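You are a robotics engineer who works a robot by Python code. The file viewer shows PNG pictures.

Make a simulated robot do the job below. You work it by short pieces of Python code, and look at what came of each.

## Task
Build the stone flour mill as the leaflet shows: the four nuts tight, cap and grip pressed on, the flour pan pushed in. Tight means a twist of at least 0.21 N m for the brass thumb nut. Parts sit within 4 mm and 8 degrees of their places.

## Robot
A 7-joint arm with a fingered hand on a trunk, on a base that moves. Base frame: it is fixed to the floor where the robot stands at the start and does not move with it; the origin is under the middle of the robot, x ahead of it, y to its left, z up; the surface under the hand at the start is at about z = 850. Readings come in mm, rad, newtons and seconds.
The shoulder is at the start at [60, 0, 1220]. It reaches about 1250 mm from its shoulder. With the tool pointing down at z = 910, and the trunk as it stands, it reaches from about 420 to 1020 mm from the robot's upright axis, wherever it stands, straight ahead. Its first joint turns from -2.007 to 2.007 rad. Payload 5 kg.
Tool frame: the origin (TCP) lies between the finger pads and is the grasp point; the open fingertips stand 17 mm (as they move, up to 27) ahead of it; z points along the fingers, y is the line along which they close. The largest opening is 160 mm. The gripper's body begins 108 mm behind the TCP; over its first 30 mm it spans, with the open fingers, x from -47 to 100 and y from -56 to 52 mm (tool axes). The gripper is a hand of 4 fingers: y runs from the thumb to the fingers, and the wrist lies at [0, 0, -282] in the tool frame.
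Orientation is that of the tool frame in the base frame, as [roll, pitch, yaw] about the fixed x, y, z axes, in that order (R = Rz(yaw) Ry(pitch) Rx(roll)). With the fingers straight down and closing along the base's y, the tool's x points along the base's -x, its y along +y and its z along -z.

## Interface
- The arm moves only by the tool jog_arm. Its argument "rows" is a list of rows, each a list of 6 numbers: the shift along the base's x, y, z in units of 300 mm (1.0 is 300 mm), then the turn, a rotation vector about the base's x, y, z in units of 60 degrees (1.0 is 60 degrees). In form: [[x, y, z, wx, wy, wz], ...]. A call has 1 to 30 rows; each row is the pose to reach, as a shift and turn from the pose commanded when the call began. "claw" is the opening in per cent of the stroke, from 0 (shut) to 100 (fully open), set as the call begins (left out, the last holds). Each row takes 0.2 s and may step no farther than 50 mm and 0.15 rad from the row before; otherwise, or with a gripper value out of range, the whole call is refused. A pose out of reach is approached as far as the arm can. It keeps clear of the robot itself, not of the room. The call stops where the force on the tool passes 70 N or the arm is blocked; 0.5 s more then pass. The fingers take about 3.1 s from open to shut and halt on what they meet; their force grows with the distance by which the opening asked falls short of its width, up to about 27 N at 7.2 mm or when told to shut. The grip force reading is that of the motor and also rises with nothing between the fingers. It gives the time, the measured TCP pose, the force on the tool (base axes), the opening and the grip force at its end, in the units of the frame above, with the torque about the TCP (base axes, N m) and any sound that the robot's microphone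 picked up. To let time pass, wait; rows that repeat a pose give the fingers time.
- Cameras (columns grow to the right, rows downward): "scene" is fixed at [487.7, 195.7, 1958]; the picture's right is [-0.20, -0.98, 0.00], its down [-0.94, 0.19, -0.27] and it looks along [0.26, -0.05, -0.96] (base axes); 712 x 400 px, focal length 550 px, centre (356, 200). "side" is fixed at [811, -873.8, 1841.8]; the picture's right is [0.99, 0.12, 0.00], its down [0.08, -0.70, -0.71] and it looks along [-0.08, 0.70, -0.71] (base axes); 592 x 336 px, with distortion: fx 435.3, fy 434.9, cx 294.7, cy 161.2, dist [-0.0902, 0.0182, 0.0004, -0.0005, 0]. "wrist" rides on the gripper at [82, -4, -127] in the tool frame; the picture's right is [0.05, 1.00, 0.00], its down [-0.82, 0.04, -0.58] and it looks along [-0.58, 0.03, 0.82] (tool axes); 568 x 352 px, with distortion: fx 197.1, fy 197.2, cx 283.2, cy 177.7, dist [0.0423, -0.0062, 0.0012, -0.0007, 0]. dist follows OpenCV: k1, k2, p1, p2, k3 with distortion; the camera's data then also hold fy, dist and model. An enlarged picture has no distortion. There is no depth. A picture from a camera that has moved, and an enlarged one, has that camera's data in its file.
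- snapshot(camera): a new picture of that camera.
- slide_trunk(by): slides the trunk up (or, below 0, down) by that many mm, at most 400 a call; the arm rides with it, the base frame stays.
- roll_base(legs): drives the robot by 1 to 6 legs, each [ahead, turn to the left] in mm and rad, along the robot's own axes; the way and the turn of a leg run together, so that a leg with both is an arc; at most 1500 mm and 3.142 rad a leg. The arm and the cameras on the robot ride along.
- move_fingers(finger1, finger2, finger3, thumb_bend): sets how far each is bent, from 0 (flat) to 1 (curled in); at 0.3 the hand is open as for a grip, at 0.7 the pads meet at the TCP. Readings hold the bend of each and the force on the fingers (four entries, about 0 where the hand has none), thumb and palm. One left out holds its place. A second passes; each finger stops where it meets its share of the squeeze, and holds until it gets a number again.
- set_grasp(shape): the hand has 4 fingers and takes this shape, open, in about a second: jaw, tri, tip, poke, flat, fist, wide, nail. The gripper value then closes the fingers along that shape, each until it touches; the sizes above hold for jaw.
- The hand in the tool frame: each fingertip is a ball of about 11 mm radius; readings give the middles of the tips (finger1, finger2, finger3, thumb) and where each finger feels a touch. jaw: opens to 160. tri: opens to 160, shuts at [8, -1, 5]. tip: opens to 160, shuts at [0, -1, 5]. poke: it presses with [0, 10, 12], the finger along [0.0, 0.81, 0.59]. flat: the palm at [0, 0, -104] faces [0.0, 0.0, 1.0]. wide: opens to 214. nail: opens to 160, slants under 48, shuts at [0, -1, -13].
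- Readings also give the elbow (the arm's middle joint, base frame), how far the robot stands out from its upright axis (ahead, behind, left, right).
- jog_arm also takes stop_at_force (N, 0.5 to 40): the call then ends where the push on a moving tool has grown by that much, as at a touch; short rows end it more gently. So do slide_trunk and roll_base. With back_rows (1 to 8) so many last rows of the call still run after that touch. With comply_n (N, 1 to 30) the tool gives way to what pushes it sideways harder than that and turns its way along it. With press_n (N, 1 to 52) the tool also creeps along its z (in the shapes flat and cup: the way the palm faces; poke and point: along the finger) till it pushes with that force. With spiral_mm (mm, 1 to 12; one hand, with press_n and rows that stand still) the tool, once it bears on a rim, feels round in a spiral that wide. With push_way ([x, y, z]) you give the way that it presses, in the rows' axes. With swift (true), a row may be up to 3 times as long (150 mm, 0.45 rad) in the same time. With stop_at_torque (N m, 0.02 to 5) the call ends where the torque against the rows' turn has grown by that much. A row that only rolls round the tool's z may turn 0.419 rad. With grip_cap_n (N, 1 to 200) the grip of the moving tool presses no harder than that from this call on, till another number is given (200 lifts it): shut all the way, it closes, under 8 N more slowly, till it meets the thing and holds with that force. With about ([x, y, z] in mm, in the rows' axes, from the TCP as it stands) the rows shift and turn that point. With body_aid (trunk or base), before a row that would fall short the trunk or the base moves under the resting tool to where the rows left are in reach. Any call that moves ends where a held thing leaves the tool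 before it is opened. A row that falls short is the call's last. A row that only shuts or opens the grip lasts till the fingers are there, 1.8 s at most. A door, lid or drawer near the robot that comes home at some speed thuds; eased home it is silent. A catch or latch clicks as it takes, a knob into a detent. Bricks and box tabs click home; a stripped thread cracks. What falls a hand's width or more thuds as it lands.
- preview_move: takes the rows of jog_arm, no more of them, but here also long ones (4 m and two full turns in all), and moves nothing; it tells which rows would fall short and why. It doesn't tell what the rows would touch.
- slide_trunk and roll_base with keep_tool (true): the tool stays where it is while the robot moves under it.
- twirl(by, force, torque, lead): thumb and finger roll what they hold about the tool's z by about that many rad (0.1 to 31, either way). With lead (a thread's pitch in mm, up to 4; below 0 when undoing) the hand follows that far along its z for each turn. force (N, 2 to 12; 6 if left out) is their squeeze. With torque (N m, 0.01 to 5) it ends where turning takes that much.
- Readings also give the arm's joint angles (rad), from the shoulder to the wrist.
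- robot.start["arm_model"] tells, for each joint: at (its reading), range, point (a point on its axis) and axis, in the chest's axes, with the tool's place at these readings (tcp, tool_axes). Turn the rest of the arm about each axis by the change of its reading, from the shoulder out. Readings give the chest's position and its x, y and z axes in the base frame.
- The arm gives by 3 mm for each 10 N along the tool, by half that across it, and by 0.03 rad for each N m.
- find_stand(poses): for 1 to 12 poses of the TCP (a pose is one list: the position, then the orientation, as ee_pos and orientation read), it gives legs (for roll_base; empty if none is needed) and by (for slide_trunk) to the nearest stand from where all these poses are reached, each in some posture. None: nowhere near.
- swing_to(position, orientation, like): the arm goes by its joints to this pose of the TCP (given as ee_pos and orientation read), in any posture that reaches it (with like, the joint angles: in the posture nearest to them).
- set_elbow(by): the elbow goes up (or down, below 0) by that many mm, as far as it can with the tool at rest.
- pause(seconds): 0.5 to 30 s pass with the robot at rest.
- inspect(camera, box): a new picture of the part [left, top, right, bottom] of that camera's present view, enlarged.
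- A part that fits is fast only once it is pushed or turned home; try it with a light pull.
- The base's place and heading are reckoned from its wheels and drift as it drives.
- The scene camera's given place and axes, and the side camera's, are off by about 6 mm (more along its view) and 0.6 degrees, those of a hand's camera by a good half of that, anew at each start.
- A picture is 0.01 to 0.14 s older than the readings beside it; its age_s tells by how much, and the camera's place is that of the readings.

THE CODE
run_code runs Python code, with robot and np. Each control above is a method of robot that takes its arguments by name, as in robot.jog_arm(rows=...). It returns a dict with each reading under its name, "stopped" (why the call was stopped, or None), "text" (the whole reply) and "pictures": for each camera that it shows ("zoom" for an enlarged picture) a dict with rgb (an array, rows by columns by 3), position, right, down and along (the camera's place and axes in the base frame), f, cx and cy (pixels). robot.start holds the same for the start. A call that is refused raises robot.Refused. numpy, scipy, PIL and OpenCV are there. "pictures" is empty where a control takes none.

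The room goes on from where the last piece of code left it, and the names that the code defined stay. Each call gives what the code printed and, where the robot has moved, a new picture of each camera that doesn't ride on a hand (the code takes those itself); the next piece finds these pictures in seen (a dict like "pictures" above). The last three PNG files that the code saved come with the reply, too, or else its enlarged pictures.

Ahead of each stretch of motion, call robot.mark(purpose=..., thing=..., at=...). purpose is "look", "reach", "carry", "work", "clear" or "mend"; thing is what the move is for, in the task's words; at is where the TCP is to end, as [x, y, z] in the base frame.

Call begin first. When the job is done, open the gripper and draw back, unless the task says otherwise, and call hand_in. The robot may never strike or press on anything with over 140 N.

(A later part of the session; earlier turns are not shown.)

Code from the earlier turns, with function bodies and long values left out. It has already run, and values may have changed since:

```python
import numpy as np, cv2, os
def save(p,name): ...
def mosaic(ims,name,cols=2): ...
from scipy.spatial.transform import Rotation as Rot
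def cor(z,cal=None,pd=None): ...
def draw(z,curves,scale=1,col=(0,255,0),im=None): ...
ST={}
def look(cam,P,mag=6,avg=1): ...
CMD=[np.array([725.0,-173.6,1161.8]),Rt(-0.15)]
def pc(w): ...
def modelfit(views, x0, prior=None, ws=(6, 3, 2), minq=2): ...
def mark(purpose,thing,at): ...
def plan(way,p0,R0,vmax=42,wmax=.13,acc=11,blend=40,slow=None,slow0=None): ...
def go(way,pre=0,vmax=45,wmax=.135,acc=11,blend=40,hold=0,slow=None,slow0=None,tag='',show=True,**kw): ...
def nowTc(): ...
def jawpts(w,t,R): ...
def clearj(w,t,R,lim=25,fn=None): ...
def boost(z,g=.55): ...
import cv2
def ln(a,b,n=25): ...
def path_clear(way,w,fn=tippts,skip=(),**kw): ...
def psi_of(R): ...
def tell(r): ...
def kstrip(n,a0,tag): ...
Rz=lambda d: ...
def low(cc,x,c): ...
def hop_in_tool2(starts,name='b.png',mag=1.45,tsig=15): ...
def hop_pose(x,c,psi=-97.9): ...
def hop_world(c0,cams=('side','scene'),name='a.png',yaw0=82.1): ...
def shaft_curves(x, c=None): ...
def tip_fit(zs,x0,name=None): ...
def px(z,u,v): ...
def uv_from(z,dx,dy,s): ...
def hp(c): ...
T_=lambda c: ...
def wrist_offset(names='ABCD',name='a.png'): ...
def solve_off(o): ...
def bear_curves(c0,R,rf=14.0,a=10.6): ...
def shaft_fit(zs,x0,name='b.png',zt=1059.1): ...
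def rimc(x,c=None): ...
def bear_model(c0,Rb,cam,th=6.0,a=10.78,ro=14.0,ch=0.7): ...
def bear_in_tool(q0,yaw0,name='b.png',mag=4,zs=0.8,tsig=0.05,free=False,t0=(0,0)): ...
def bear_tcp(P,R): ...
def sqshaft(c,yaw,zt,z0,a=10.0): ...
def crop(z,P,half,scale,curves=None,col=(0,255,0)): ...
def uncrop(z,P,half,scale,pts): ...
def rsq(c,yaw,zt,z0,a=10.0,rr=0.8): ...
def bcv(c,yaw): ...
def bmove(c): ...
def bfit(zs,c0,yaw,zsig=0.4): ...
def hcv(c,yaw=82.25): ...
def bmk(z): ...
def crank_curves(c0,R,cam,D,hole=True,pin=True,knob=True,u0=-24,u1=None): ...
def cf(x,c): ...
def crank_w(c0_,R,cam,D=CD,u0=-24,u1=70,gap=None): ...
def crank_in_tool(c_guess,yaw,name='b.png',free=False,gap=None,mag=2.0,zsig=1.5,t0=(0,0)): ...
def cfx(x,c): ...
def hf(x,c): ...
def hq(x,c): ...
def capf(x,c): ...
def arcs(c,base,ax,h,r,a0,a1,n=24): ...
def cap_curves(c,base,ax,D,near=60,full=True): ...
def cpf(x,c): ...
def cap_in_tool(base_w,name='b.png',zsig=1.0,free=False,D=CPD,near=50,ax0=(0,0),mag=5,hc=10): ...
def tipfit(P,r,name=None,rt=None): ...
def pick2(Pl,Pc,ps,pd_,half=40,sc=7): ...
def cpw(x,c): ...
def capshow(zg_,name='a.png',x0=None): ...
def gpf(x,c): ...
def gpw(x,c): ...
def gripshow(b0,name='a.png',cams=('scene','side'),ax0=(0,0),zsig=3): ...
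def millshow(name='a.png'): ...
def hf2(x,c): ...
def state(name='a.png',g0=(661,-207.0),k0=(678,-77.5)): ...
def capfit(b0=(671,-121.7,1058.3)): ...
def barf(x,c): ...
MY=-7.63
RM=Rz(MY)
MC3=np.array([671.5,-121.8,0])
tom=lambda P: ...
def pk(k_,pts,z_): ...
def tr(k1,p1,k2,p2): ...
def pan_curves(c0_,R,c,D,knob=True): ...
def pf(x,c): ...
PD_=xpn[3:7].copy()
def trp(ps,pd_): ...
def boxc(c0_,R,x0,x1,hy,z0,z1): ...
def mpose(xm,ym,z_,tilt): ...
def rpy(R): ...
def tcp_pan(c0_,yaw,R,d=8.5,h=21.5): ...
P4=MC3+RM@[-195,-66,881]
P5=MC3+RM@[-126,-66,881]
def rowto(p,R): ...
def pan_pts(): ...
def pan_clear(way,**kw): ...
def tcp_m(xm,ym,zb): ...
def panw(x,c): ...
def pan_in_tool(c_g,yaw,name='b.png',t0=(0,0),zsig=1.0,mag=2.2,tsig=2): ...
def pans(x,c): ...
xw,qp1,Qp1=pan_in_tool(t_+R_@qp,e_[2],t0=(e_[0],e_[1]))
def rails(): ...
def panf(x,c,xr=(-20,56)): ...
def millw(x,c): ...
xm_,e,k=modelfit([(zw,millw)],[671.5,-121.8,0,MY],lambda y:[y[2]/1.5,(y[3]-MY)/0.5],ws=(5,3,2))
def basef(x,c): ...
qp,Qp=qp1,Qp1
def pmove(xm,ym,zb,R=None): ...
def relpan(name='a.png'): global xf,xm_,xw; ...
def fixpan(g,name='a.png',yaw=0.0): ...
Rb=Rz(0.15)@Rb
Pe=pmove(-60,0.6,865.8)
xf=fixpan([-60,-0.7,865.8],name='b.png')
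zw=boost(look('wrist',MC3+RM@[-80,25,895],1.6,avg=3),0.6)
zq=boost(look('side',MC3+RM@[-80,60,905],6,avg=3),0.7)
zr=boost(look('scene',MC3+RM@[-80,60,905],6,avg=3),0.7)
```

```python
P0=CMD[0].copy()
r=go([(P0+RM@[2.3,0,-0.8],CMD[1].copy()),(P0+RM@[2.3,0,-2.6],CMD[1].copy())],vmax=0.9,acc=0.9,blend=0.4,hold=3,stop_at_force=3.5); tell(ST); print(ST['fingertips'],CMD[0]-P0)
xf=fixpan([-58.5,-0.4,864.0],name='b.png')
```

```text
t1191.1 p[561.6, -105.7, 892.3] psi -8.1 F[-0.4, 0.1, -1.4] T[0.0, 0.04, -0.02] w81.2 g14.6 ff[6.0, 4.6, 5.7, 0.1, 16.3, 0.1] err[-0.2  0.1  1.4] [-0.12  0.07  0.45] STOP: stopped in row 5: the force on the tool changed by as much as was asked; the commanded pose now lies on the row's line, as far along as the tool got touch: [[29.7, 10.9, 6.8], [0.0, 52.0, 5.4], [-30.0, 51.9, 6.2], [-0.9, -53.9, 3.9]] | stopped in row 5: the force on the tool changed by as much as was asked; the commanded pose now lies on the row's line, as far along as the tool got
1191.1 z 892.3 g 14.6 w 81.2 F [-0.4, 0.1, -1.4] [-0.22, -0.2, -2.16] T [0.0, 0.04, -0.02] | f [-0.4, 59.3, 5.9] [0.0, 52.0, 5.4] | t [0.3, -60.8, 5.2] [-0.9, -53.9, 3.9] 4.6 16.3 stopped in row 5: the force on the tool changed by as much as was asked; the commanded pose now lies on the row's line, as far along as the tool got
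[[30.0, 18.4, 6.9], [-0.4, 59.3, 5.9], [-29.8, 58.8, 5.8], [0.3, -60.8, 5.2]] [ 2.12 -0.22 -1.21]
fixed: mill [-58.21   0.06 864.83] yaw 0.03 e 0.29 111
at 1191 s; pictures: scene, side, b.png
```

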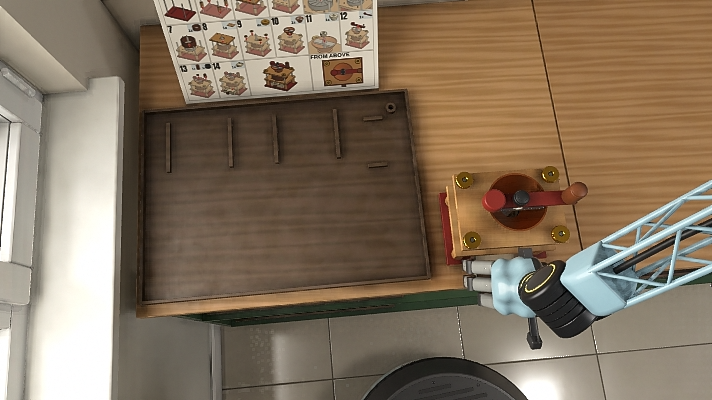

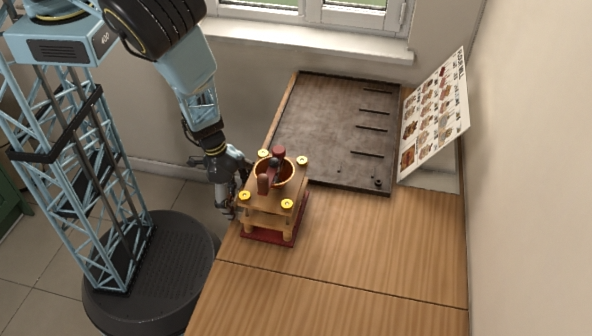

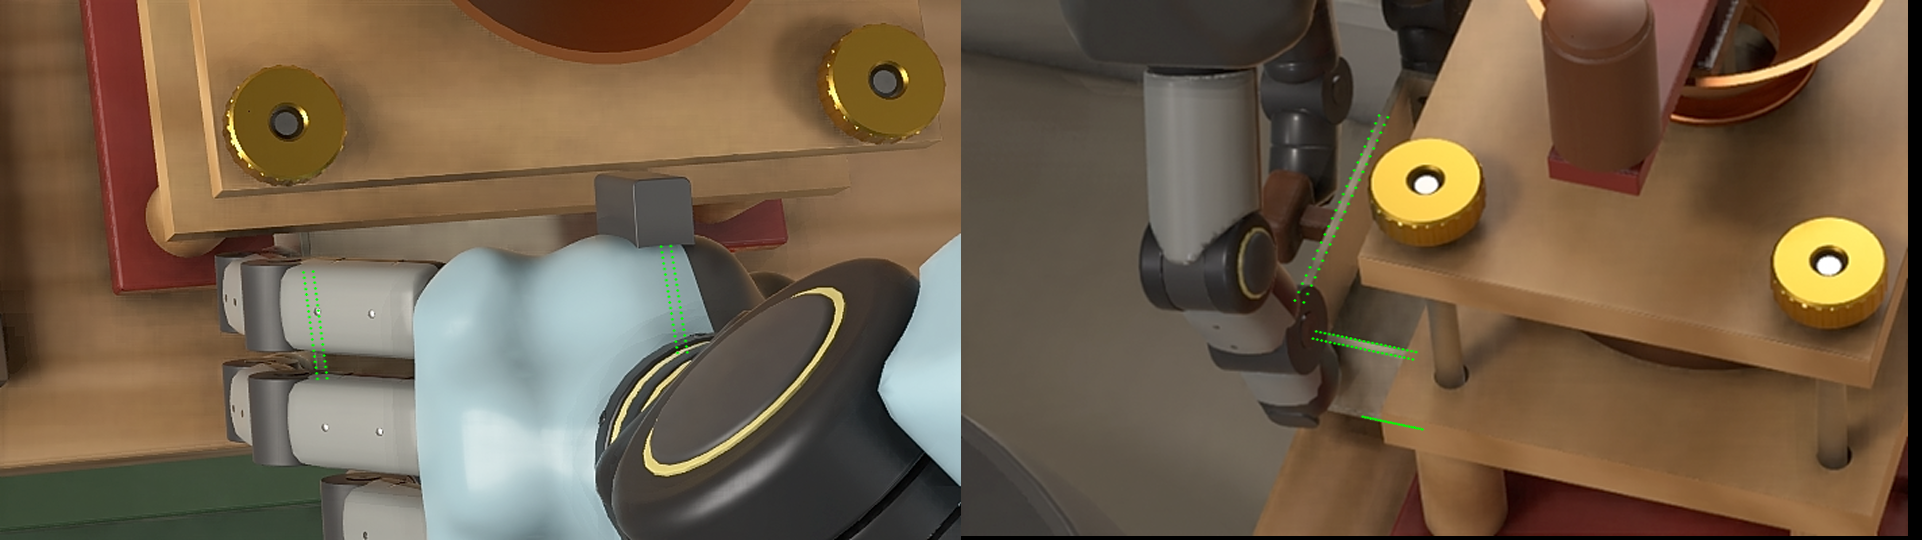

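```python
mark('clear','flour pan',CMD[0]+RM@[-85,0,0])
r=go([(CMD[0]+[0,0,-0.4],CMD[1].copy())],hold=7,claw=pc(115)); tell(ST); print(ST['fingertips'])
xf=fixpan([-58.2,-0.3,864.2],name='b.png')
zw=boost(look('wrist',MC3+RM@[-95,0,890],1.6,avg=3),0.6); save(cv2.resize(zw['rgb'],None,fx=2,fy=2,interpolation=cv2.INTER_CUBIC),'a.png')
```

```text
t1194.2 p[561.7, -105.7, 892.2] psi -8.1 F[0.14, 0.03, 0.12] T[-0.03, 0.04, 0.0] w116.3 g0.0 ff[0.1, 0.1, 0.0, 0.0, 0.0, 0.2] err[0.1 0.  0.3] [-0.2  -0.04  0.44] 
1194.2 z 892.2 g 0.0 w 116.3 F [0.8, 0.5, -0.5] [0.14, 0.03, 0.12] T [-0.03, 0.04, 0.0] | f [-0.2, 69.0, 6.2] [0.0, 52.0, 5.4] | t [0.4, -71.5, 3.8] [-0.9, -53.9, 3.9] 0.1 0.0 
[[30.7, 67.8, 6.1], [-0.2, 69.0, 6.2], [-30.6, 67.8, 6.4], [0.4, -71.5, 3.8]]
fixed: mill [-58.15   0.03 864.78] yaw -0.07 e 0.28 117
at 1194 s; pictures: scene, side, b.png, a.png
```

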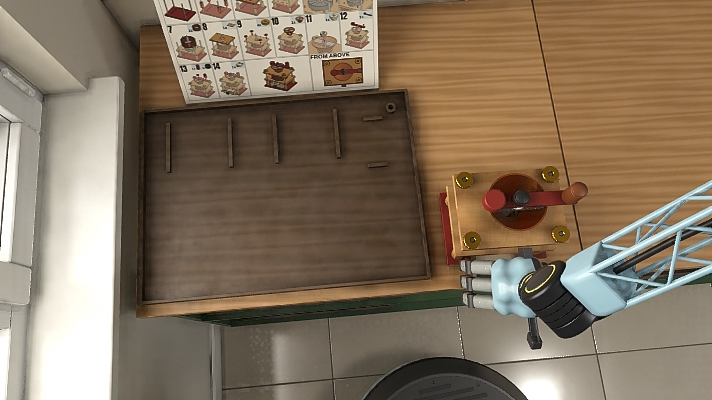

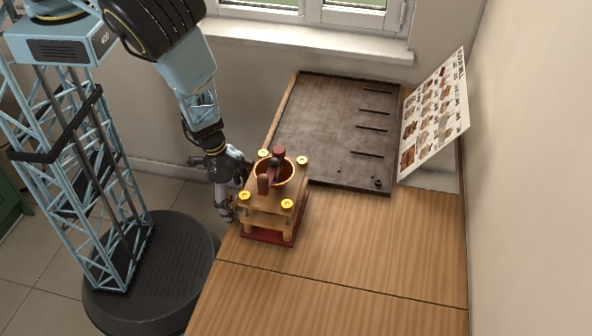

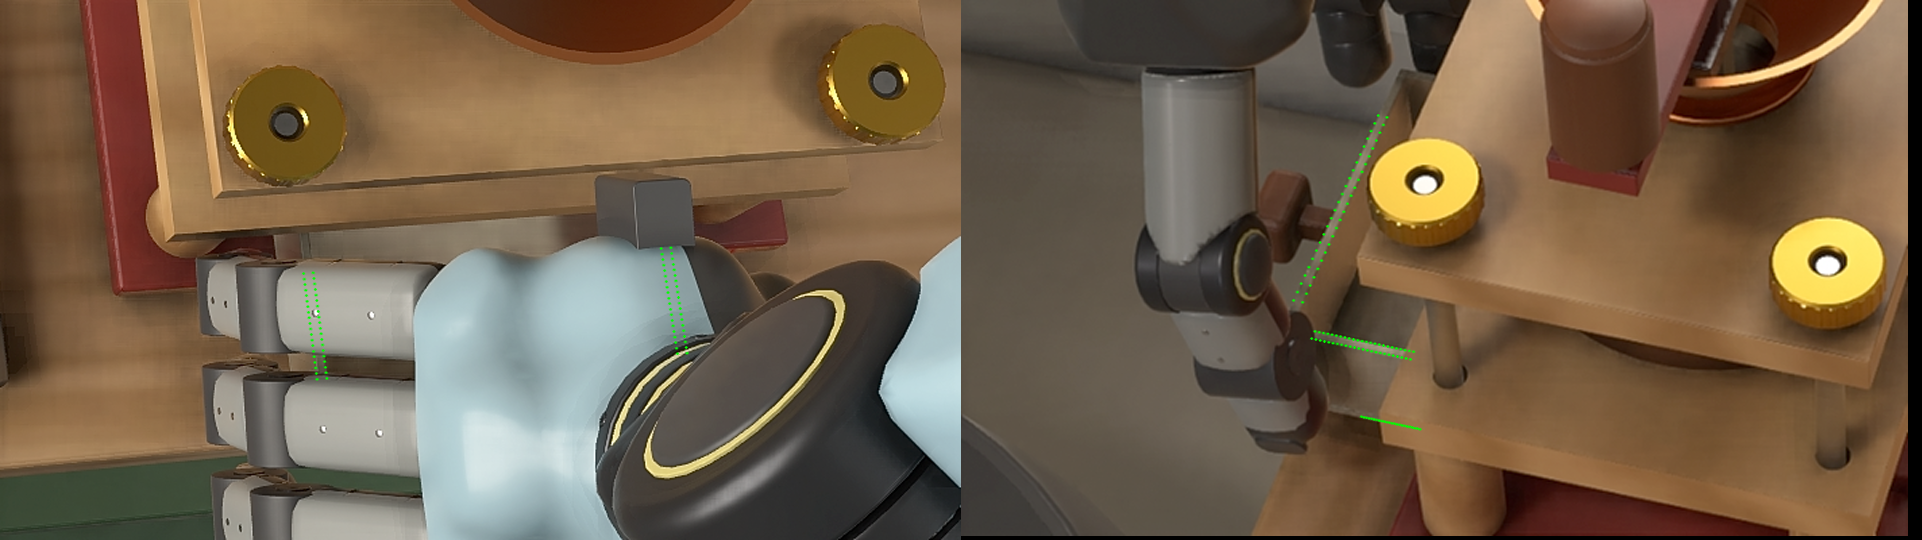

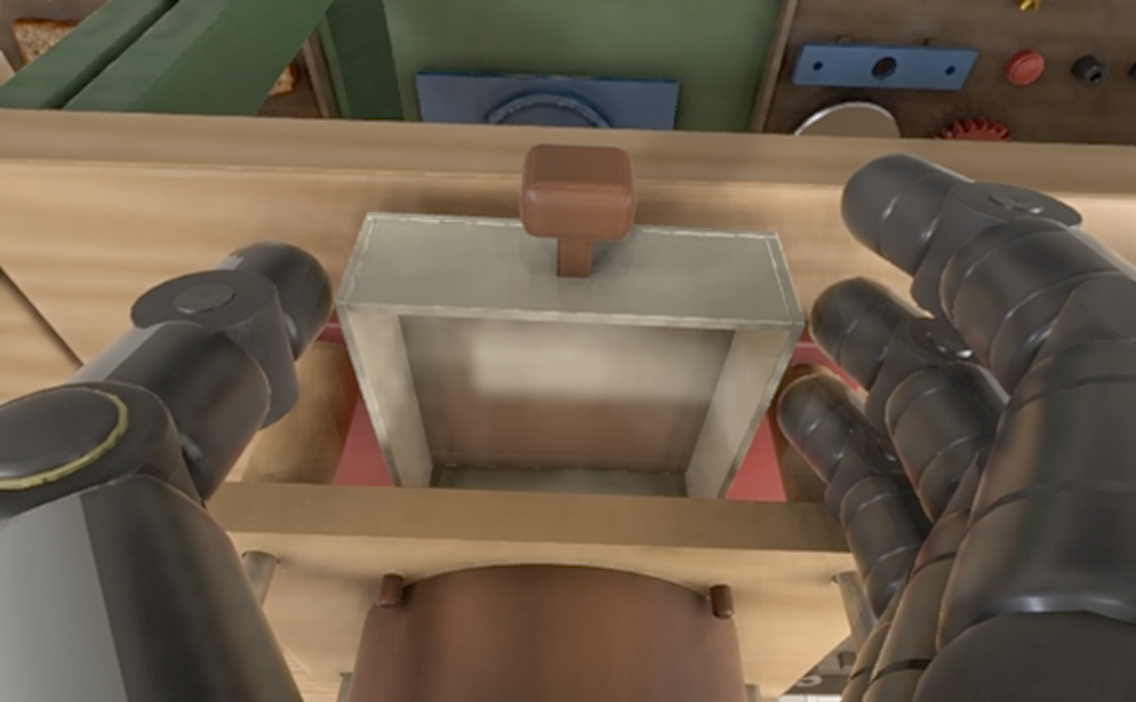

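```python
import inspect as _i
print(CMD[0], psi_of(CMD[1]))
print(np.round(CMD[1],3))
print(P4,P5)
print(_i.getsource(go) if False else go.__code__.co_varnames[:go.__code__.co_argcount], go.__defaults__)
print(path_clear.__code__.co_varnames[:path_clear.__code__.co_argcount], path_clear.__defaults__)
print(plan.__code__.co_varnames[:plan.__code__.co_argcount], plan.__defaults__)
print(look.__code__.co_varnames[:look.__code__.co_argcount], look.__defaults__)
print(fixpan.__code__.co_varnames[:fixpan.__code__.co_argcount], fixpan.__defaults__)
print({k:v for k,v in ST.items() if k not in ('pictures','text')})
z=robot.snapshot(camera='wrist')
from PIL import Image
Image.fromarray(z['pictures']['wrist']['rgb']).resize((1136,704)).save('w0.png')
z=robot.snapshot(camera='side')
Image.fromarray(z['pictures']['side']['rgb']).resize((1184,672)).save('s0.png')
```

```text
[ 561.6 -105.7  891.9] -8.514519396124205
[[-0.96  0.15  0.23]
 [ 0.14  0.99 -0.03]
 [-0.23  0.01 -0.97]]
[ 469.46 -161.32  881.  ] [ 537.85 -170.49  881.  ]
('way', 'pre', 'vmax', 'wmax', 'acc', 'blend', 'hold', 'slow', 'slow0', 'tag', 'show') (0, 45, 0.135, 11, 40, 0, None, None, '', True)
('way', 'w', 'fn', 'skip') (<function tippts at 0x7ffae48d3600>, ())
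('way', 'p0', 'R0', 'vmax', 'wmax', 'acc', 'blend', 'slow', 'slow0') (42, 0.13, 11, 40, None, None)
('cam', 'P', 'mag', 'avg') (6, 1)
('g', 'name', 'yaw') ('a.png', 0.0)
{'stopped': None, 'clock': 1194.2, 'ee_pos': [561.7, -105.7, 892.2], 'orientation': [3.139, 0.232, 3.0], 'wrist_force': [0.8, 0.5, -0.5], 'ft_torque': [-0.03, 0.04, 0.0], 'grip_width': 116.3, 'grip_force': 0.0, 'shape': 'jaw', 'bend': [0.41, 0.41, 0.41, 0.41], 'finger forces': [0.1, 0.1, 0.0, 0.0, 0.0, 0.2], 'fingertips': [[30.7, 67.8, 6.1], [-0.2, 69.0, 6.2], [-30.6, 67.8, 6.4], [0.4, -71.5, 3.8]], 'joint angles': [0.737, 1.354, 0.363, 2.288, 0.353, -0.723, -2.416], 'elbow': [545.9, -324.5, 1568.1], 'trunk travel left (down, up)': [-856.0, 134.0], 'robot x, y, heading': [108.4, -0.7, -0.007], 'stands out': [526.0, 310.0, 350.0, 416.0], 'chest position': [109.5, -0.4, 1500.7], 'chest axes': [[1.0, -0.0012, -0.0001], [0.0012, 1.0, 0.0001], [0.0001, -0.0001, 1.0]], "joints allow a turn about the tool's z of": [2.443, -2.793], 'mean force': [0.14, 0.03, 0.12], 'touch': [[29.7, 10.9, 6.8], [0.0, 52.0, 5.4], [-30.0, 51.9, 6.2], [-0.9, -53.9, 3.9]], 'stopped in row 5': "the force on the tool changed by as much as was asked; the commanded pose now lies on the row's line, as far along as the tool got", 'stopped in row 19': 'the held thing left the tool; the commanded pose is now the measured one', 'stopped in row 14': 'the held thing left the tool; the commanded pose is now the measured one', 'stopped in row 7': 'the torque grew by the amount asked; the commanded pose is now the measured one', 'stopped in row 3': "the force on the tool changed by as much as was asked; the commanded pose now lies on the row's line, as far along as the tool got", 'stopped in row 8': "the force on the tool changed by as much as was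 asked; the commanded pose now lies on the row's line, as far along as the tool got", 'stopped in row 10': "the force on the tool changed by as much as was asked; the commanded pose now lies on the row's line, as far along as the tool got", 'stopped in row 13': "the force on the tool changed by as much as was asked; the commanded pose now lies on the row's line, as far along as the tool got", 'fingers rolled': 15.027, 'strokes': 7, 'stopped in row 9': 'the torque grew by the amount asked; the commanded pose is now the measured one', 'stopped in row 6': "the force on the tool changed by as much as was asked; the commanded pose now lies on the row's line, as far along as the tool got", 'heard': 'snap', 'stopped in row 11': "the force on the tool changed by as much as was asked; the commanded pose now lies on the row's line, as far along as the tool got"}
at 1194 s; pictures: w0.png, s0.png
```

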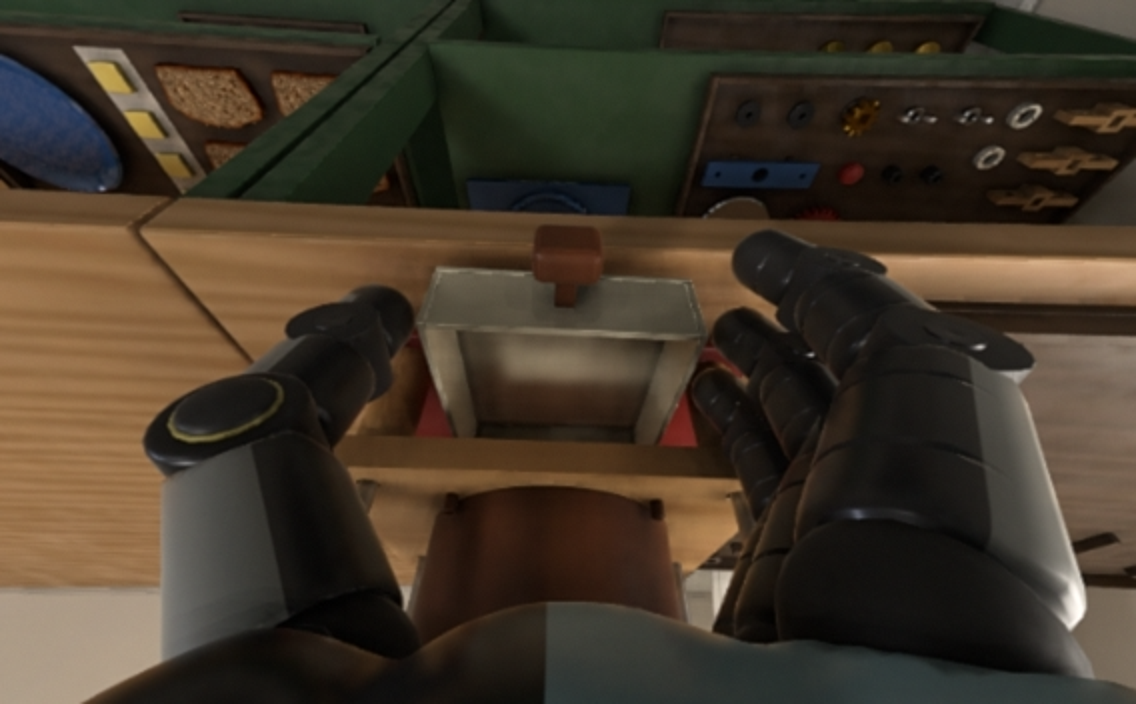

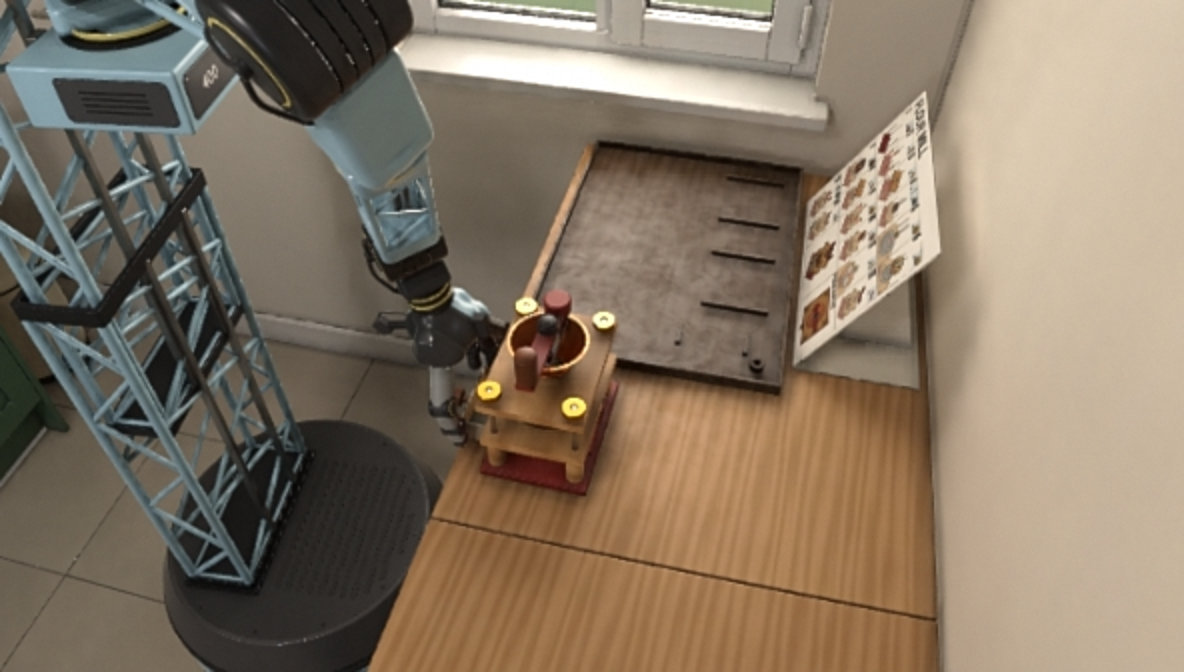

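```python
R=CMD[1].copy()
p0=CMD[0].copy()
P3=p0+RM@np.array([-85,0,0.])
print(tom(p0),tom(P3),tom(P4),tom(P5))
f3=np.array([-30.6,67.8,6.4])
way=[(P3,R),(P4,R)]
pl=plan(way,CMD[0],CMD[1],vmax=35,blend=30)
for q in pl:
    try:
        p,Rr=q[0],q[1]
        print(np.round(tom(p+Rr@f3),1))
    except Exception as e:
        print(type(q),e);break
print(path_clear(way,116,jawpts,vmax=35,blend=30))
```

```text
[-111.06    1.37  891.9 ] [-196.06    1.37  891.9 ] [-195.  -66.  881.] [-126.  -66.  881.]
[-123.     1.4  891.9]
[-147.9    1.4  891.9]
[-181.5   -1.5  891.4]
[-195.6  -29.7  886.9]
[-195.2  -54.2  882.9]
[-195.  -66.  881.]
6 {'rodA': (21.5, 3, [550.0, -104.0, 892.0]), 'base': (21.9, 3, [550.0, -104.0, 892.0]), 'lower': (15.0, 3, [550.0, -104.0, 892.0]), 'spA': (13.2, 3, [550.0, -104.0, 892.0])}
None
at 1194 s; pictures: none, as the robot has not moved
```

```python
mark('reach','flour pan',P4)
r=go(way=way,vmax=35,blend=30)
print(r['stopped'] if isinstance(r,dict) else r)
z=robot.snapshot(camera='wrist')
Image.fromarray(z['pictures']['wrist']['rgb']).resize((1136,704)).save('w0.png')
print(tom(np.array(ST['ee_pos'])))
```

```text
t1195.9 p[468.8, -161.4, 882.4] psi -8.0 F[0.6, -0.8, 0.1] T[0.05, -0.02, -0.02] w116.3 g0.0 ff[0.0, 0.0, 0.0, 0.1, 0.0, 0.0] err[-0.7 -0.1  1.4] [-0.2  -0.04  0.55] 
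None
[-195.65  -66.16  882.4 ]
at 1196 s; pictures: scene, side, w0.png
```

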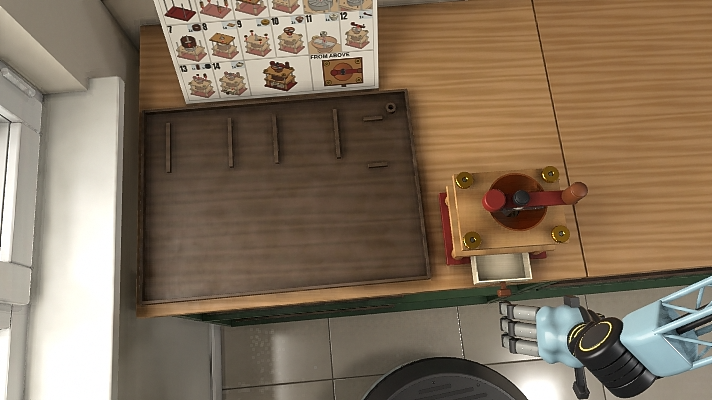

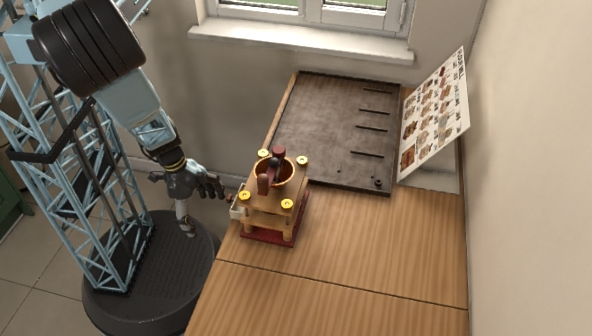

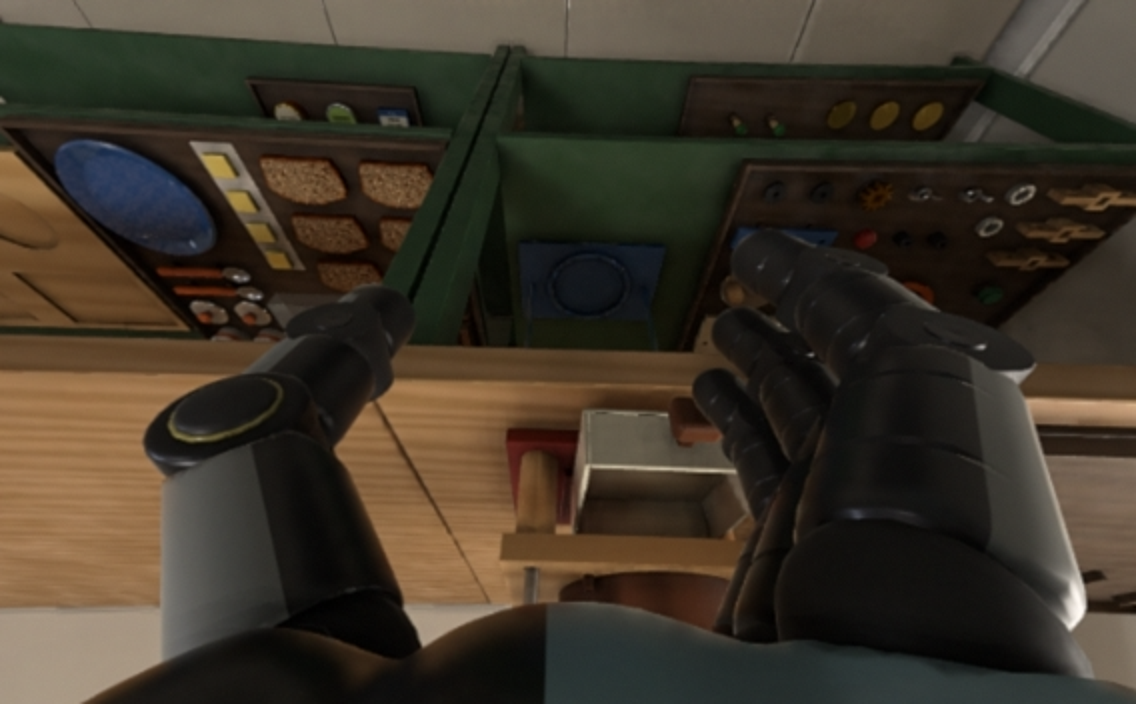

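```python
K=np.array(MC3)+RM@np.array([-145,0,881.5])
p,Rn=np.array(ST['ee_pos']),CMD[1]
F3=p+Rn@f3
print('f3 m',tom(F3))
ims=[]
for cam in ['scene','side']:
    z=look(cam,K,6,2)
    th=np.linspace(0,2*np.pi,40)
    c=np.c_[11*np.cos(th),11*np.sin(th),0*th]+F3
    ims.append(crop(z,K,160,2,[c]))
save(mosaic(ims,2),'a.png') if False else None
print(type(ims[0]))
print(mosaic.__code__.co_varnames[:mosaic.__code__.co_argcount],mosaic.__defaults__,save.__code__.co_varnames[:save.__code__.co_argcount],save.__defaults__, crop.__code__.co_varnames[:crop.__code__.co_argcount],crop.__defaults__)
```

```text
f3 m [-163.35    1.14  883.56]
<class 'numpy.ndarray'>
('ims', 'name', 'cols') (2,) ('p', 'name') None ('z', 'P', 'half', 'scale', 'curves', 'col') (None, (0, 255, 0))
at 1196 s; pictures: 3191_zoom.png, 3192_zoom.png, 3193_zoom.png
```

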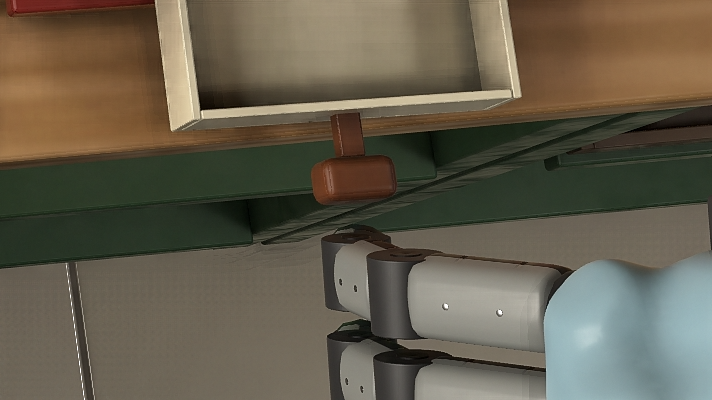

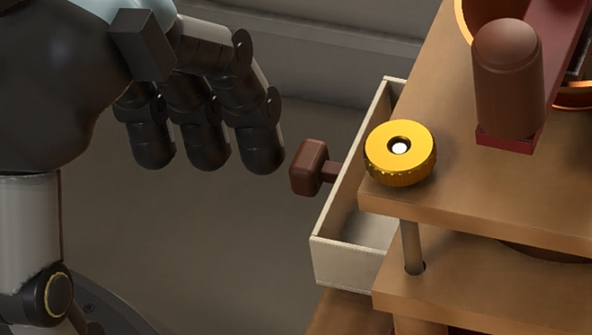

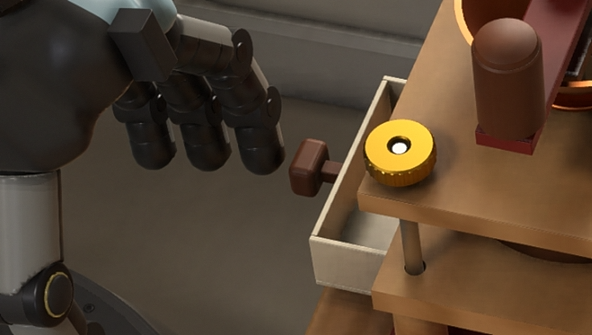

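```python
mark('work','flour pan',P5)
r=go(way=[(P5,R)],vmax=5,acc=3,stop_at_force=4.5)
print(r['stopped'] if isinstance(r,dict) else r)
print(r['text'][:1500] if isinstance(r,dict) else '')
print(tom(np.array(ST['ee_pos'])), tom(CMD[0]))
z=robot.snapshot(camera='wrist')
Image.fromarray(z['pictures']['wrist']['rgb']).resize((1136,704)).save('w0.png')
K=np.array(MC3)+RM@np.array([-80,0,881.5])
for cam,nm in [('scene','a.png'),('side','b.png')]:
    z=look(cam,K,6,1)
    Image.fromarray(z['rgb']).resize((z['rgb'].shape[1]*3//2,z['rgb'].shape[0]*3//2)).save(nm)
```

```text
t1199.2 p[537.2, -170.9, 883.5] psi -7.7 F[-3.5, 0.8, 1.4] T[-0.01, 0.02, 0.32] w115.7 g0.0 ff[0.0, 0.1, 4.0, 0.0, 0.1, 0.0] err[-0.7 -0.4  2.5] [-0.19  0.02  0.78] touch: [-, -, [-37.4, 69.7, 11.6], -]
None
clock: 1199.2
ee_pos: [537.2, -170.9, 883.5]
orientation: [3.139, 0.231, 3.006]
wrist_force: [-3.5, 0.8, 1.4]
ft_torque: [-0.01, 0.02, 0.32]
grip_width: 115.7
grip_force: 0.0
shape: jaw
bend: [0.41, 0.41, 0.41, 0.41]
finger forces: [0.0, 0.1, 4.0, 0.0, 0.1, 0.0]
fingertips: [[30.7, 67.8, 6.1], [-0.2, 69.0, 6.2], [-29.3, 67.6, 6.9], [0.4, -71.5, 3.8]]
touch: [-, -, [-37.4, 69.7, 11.6], -]
joint angles: [0.836, 1.34, 0.279, 2.267, 0.211, -0.653, -2.412]
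elbow: [509.6, -361.8, 1572.4]
joints allow a turn about the tool's z of: [2.618, -2.618]
trunk travel left (down, up): [-856.0, 134.0]
robot x, y, heading: [108.4, -0.7, -0.007]
stands out: [489.0, 310.0, 350.0, 456.0]
chest position: [109.1, -1.1, 1499.7]
chest axes: [[1.0, -0.0013, 0.0002], [0.0013, 1.0, 0.0002], [-0.0002, -0.0002, 1.0]]
[-126.59  -66.5   883.5 ] [-126.  -66.  881.]
at 1199 s; pictures: scene, side, w0.png, a.png, b.png
```

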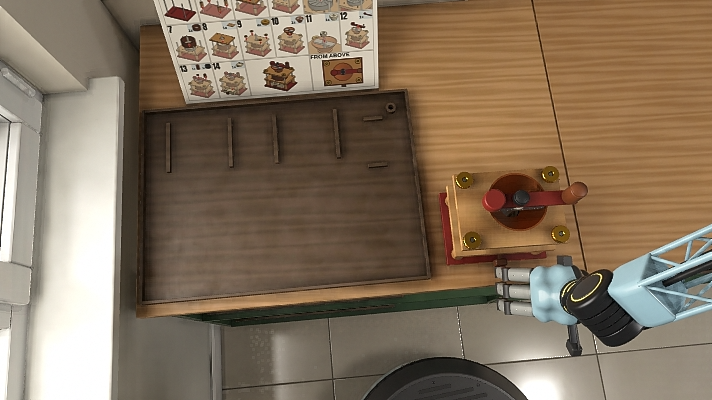

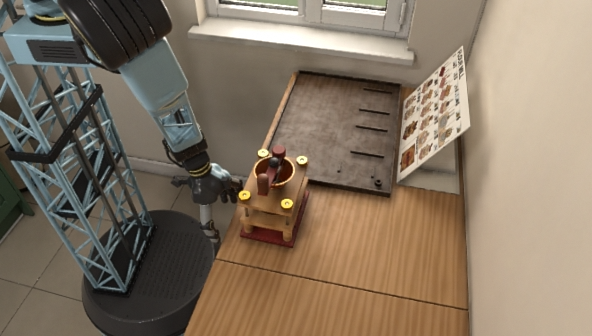

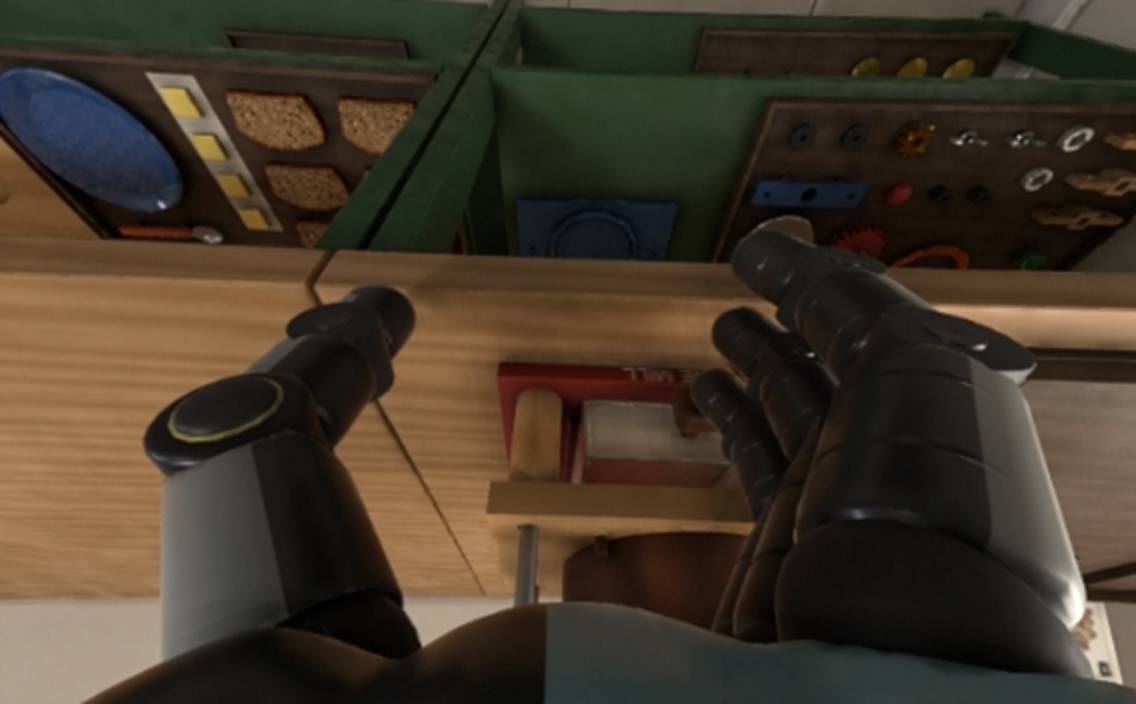

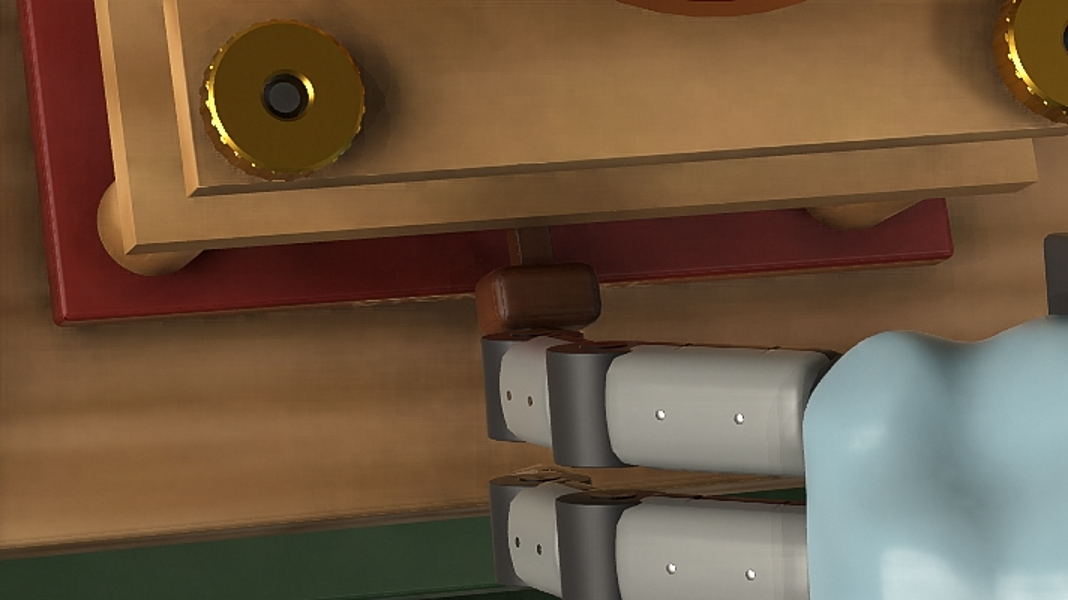

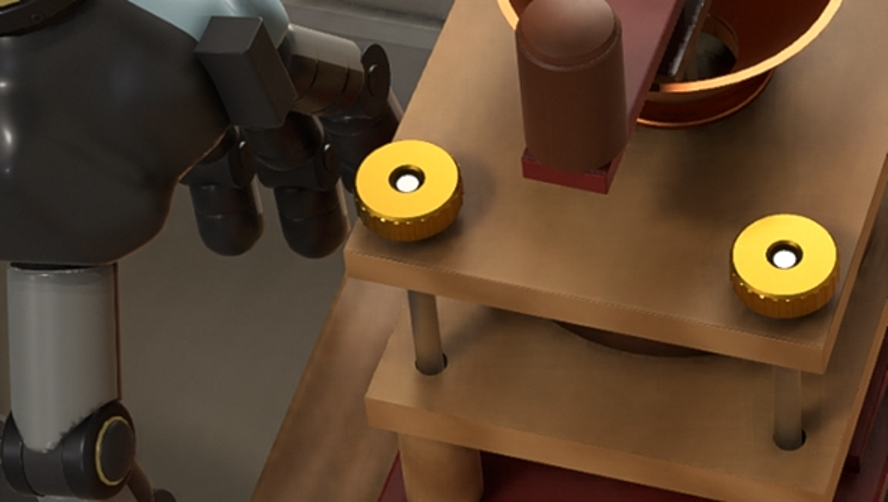

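```python
def W(m): 
    m=np.atleast_2d(np.array(m,float)); return (RM@m.T).T+np.array(MC3)
def seg(a,b,n=20): return W(np.linspace(a,b,n))
def box_edges(x0,x1,y0,y1,z0,z1):
    E=[]
    for z in (z0,z1):
        E+= [seg([x0,y0,z],[x1,y0,z]),seg([x1,y0,z],[x1,y1,z]),seg([x1,y1,z],[x0,y1,z]),seg([x0,y1,z],[x0,y0,z])]
    for x in (x0,x1):
        for y in (y0,y1): E.append(seg([x,y,z0],[x,y,z1]))
    return E
cx=1.0
Ek=box_edges(cx-87,cx-75,-11,11,871.5,892)
Ep=box_edges(cx-60,cx+60,-53,53,864,897.3)
Eb=[seg([-74,-99,864],[-74,99,864]),seg([-69.7,-95,929],[-69.7,95,929])]
z=look('scene',K,6,3)
im=crop(z,W([-80,0,885])[0],110,4,Ek+Eb)
Image.fromarray(np.asarray(im).astype(np.uint8)).save('a.png')
z=look('wrist',W([-60,-40,880])[0],3,2)
im=crop(z,W([-60,-40,880])[0],170,3,Ek+[seg([cx-60,-53,864],[cx-60,53,864]),seg([cx-60,-53,897.3],[cx-60,53,897.3]),seg([cx-60,-53,864],[cx-60,-53,897.3]),seg([-74,-99,864],[-74,99,864]),seg([-74,-99,864],[74,-99,864])])
Image.fromarray(np.asarray(im).astype(np.uint8)).save('b.png')
z=look('side',W([60,-40,880])[0],6,3)
Image.fromarray(z['rgb']).resize((1184,672)).save('c.png')
```

```text
at 1199 s; pictures: a.png, b.png, c.png
```

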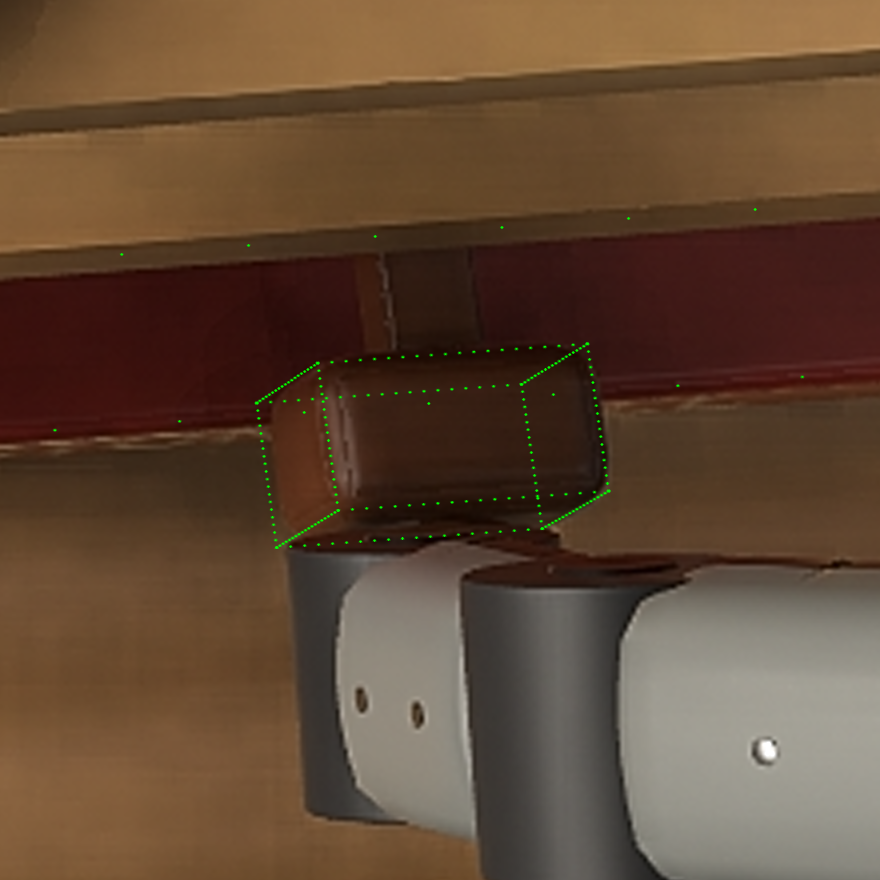

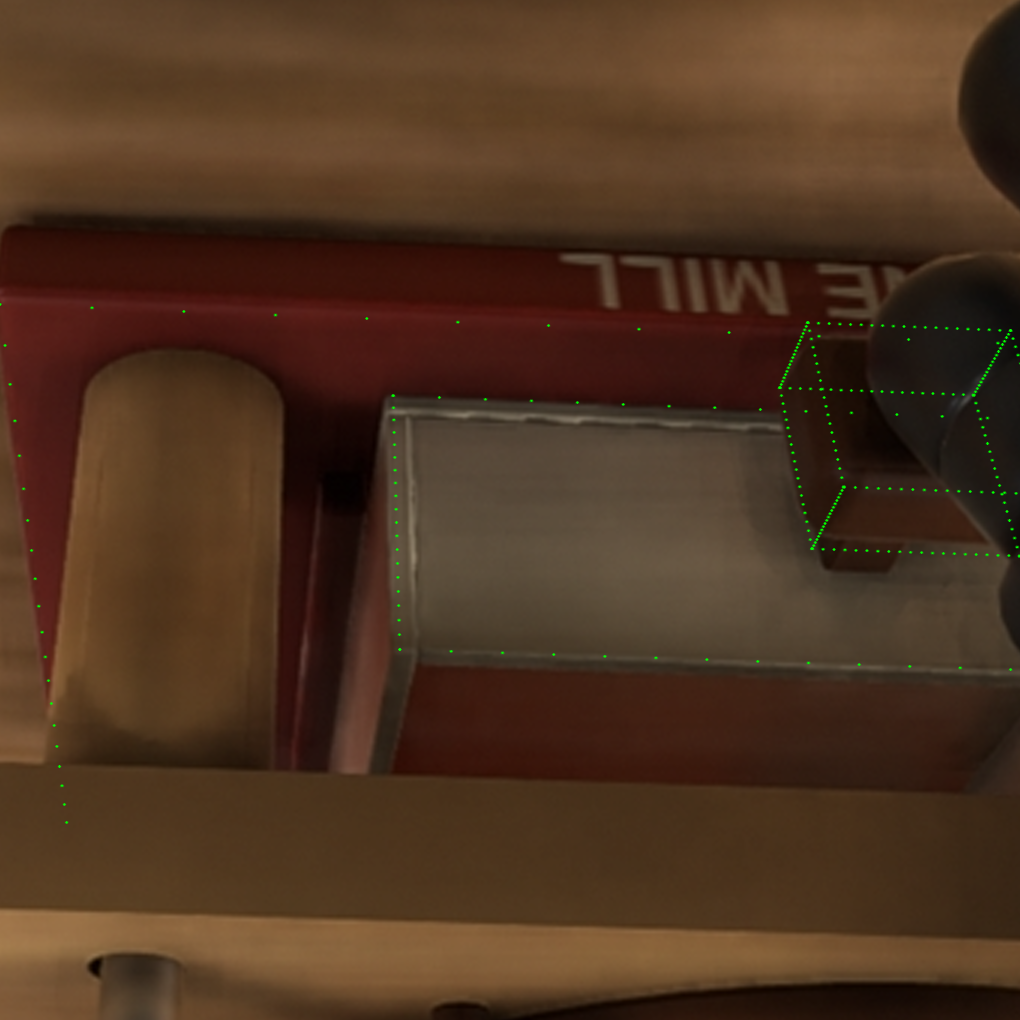

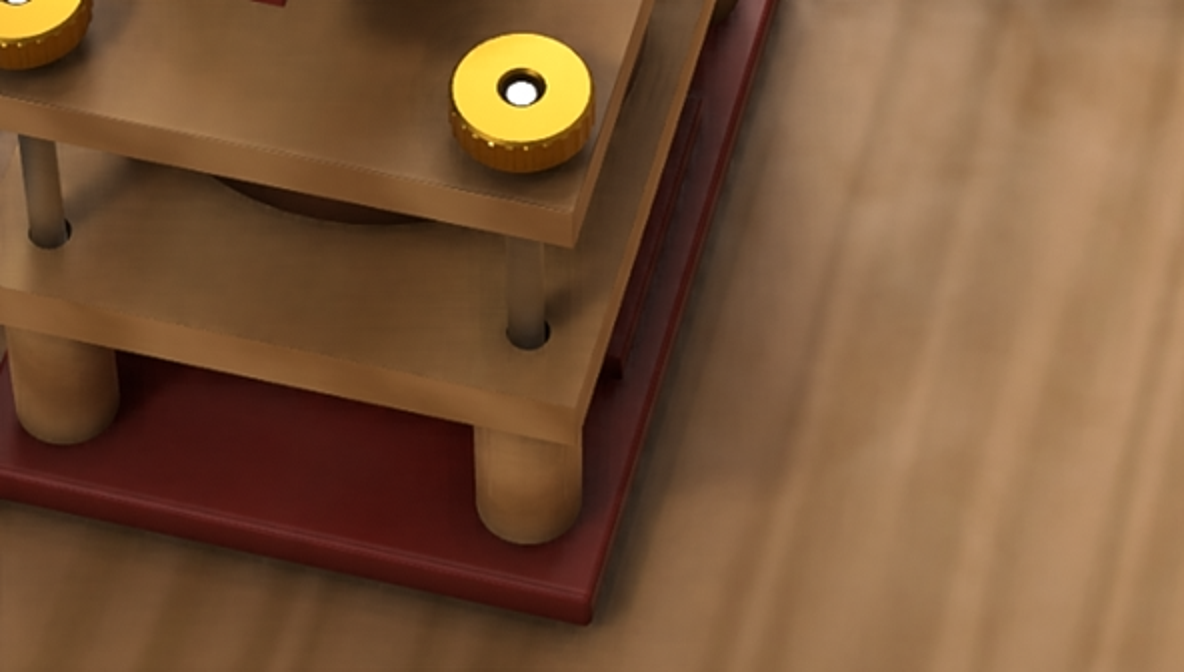

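```python
p0=CMD[0].copy()
Q1=p0+RM@np.array([-50,0,8.])
Q2=p0+RM@np.array([-105,-40,140.])
way=[(Q1,R),(Q2,R)]
print(Q1,Q2)
print(robot.preview_move(rows=[rowto(Q1,R),rowto(Q2,R)])['text'])
path_clear(way,160,jawpts,vmax=40,blend=40)
for q in plan(way,CMD[0],CMD[1],vmax=40,blend=40): print(np.round(tom(q[0]),1))
```

```text
[ 488.3  -163.85  889.  ] [ 428.47 -196.19 1021.  ]
would fall short: row 2 (row 2: joint 4 at its end (1 is at the shoulder); short by 26.0 mm and 0.0 rad; the last pose is in reach with the trunk moved by 50.0 mm; with body_aid the robot looks for a place from which the rows are in reach)
fingertips at the last pose, as now bent (base frame): [[410.0, -125.0, 1009.0], [439.0, -128.0, 1016.0], [468.0, -133.0, 1022.0], [420.0, -267.0, 1018.0]]
8 {'base': (23.9, 3, [528.0, -169.0, 883.0]), 'lower': (29.5, 3, [528.0, -169.0, 883.0])}
[-136.   -66.   882.6]
[-156.4  -66.1  886.3]
[-179.7  -70.8  904.3]
[-195.1  -79.9  934.9]
[-208.3  -89.5  966.5]
[-219.6  -97.7  993.6]
[-227.2 -103.3 1012. ]
[-231. -106. 1021.]
at 1199 s; pictures: scene, side
```

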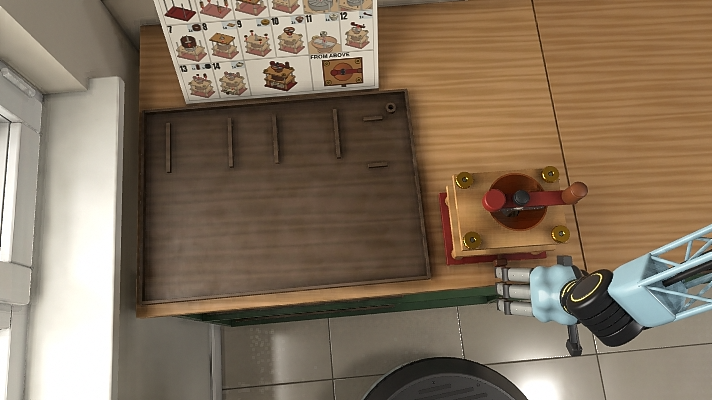

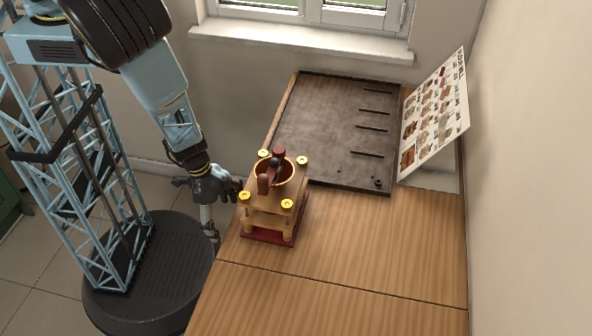

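```python
for d in ([-110,-30,70],[-110,-40,60],[-120,-30,50],[-100,-40,80]):
    Q2=p0+RM@np.array(d,float)
    print(d,robot.preview_move(rows=[rowto(Q1,R),rowto(Q2,R)])['text'])
```

```text
[-110, -30, 70] every row is in reach
fingertips at the last pose, as now bent (base frame): [[407.0, -114.0, 939.0], [436.0, -117.0, 946.0], [465.0, -123.0, 952.0], [416.0, -256.0, 948.0]]
[-110, -40, 60] every row is in reach
fingertips at the last pose, as now bent (base frame): [[406.0, -124.0, 929.0], [435.0, -127.0, 936.0], [464.0, -132.0, 942.0], [415.0, -266.0, 938.0]]
[-120, -30, 50] every row is in reach
fingertips at the last pose, as now bent (base frame): [[397.0, -113.0, 919.0], [426.0, -116.0, 926.0], [455.0, -121.0, 932.0], [406.0, -255.0, 928.0]]
[-100, -40, 80] every row is in reach
fingertips at the last pose, as now bent (base frame): [[415.0, -126.0, 949.0], [444.0, -129.0, 956.0], [473.0, -134.0, 962.0], [425.0, -267.0, 958.0]]
at 1199 s; pictures: scene, side
```

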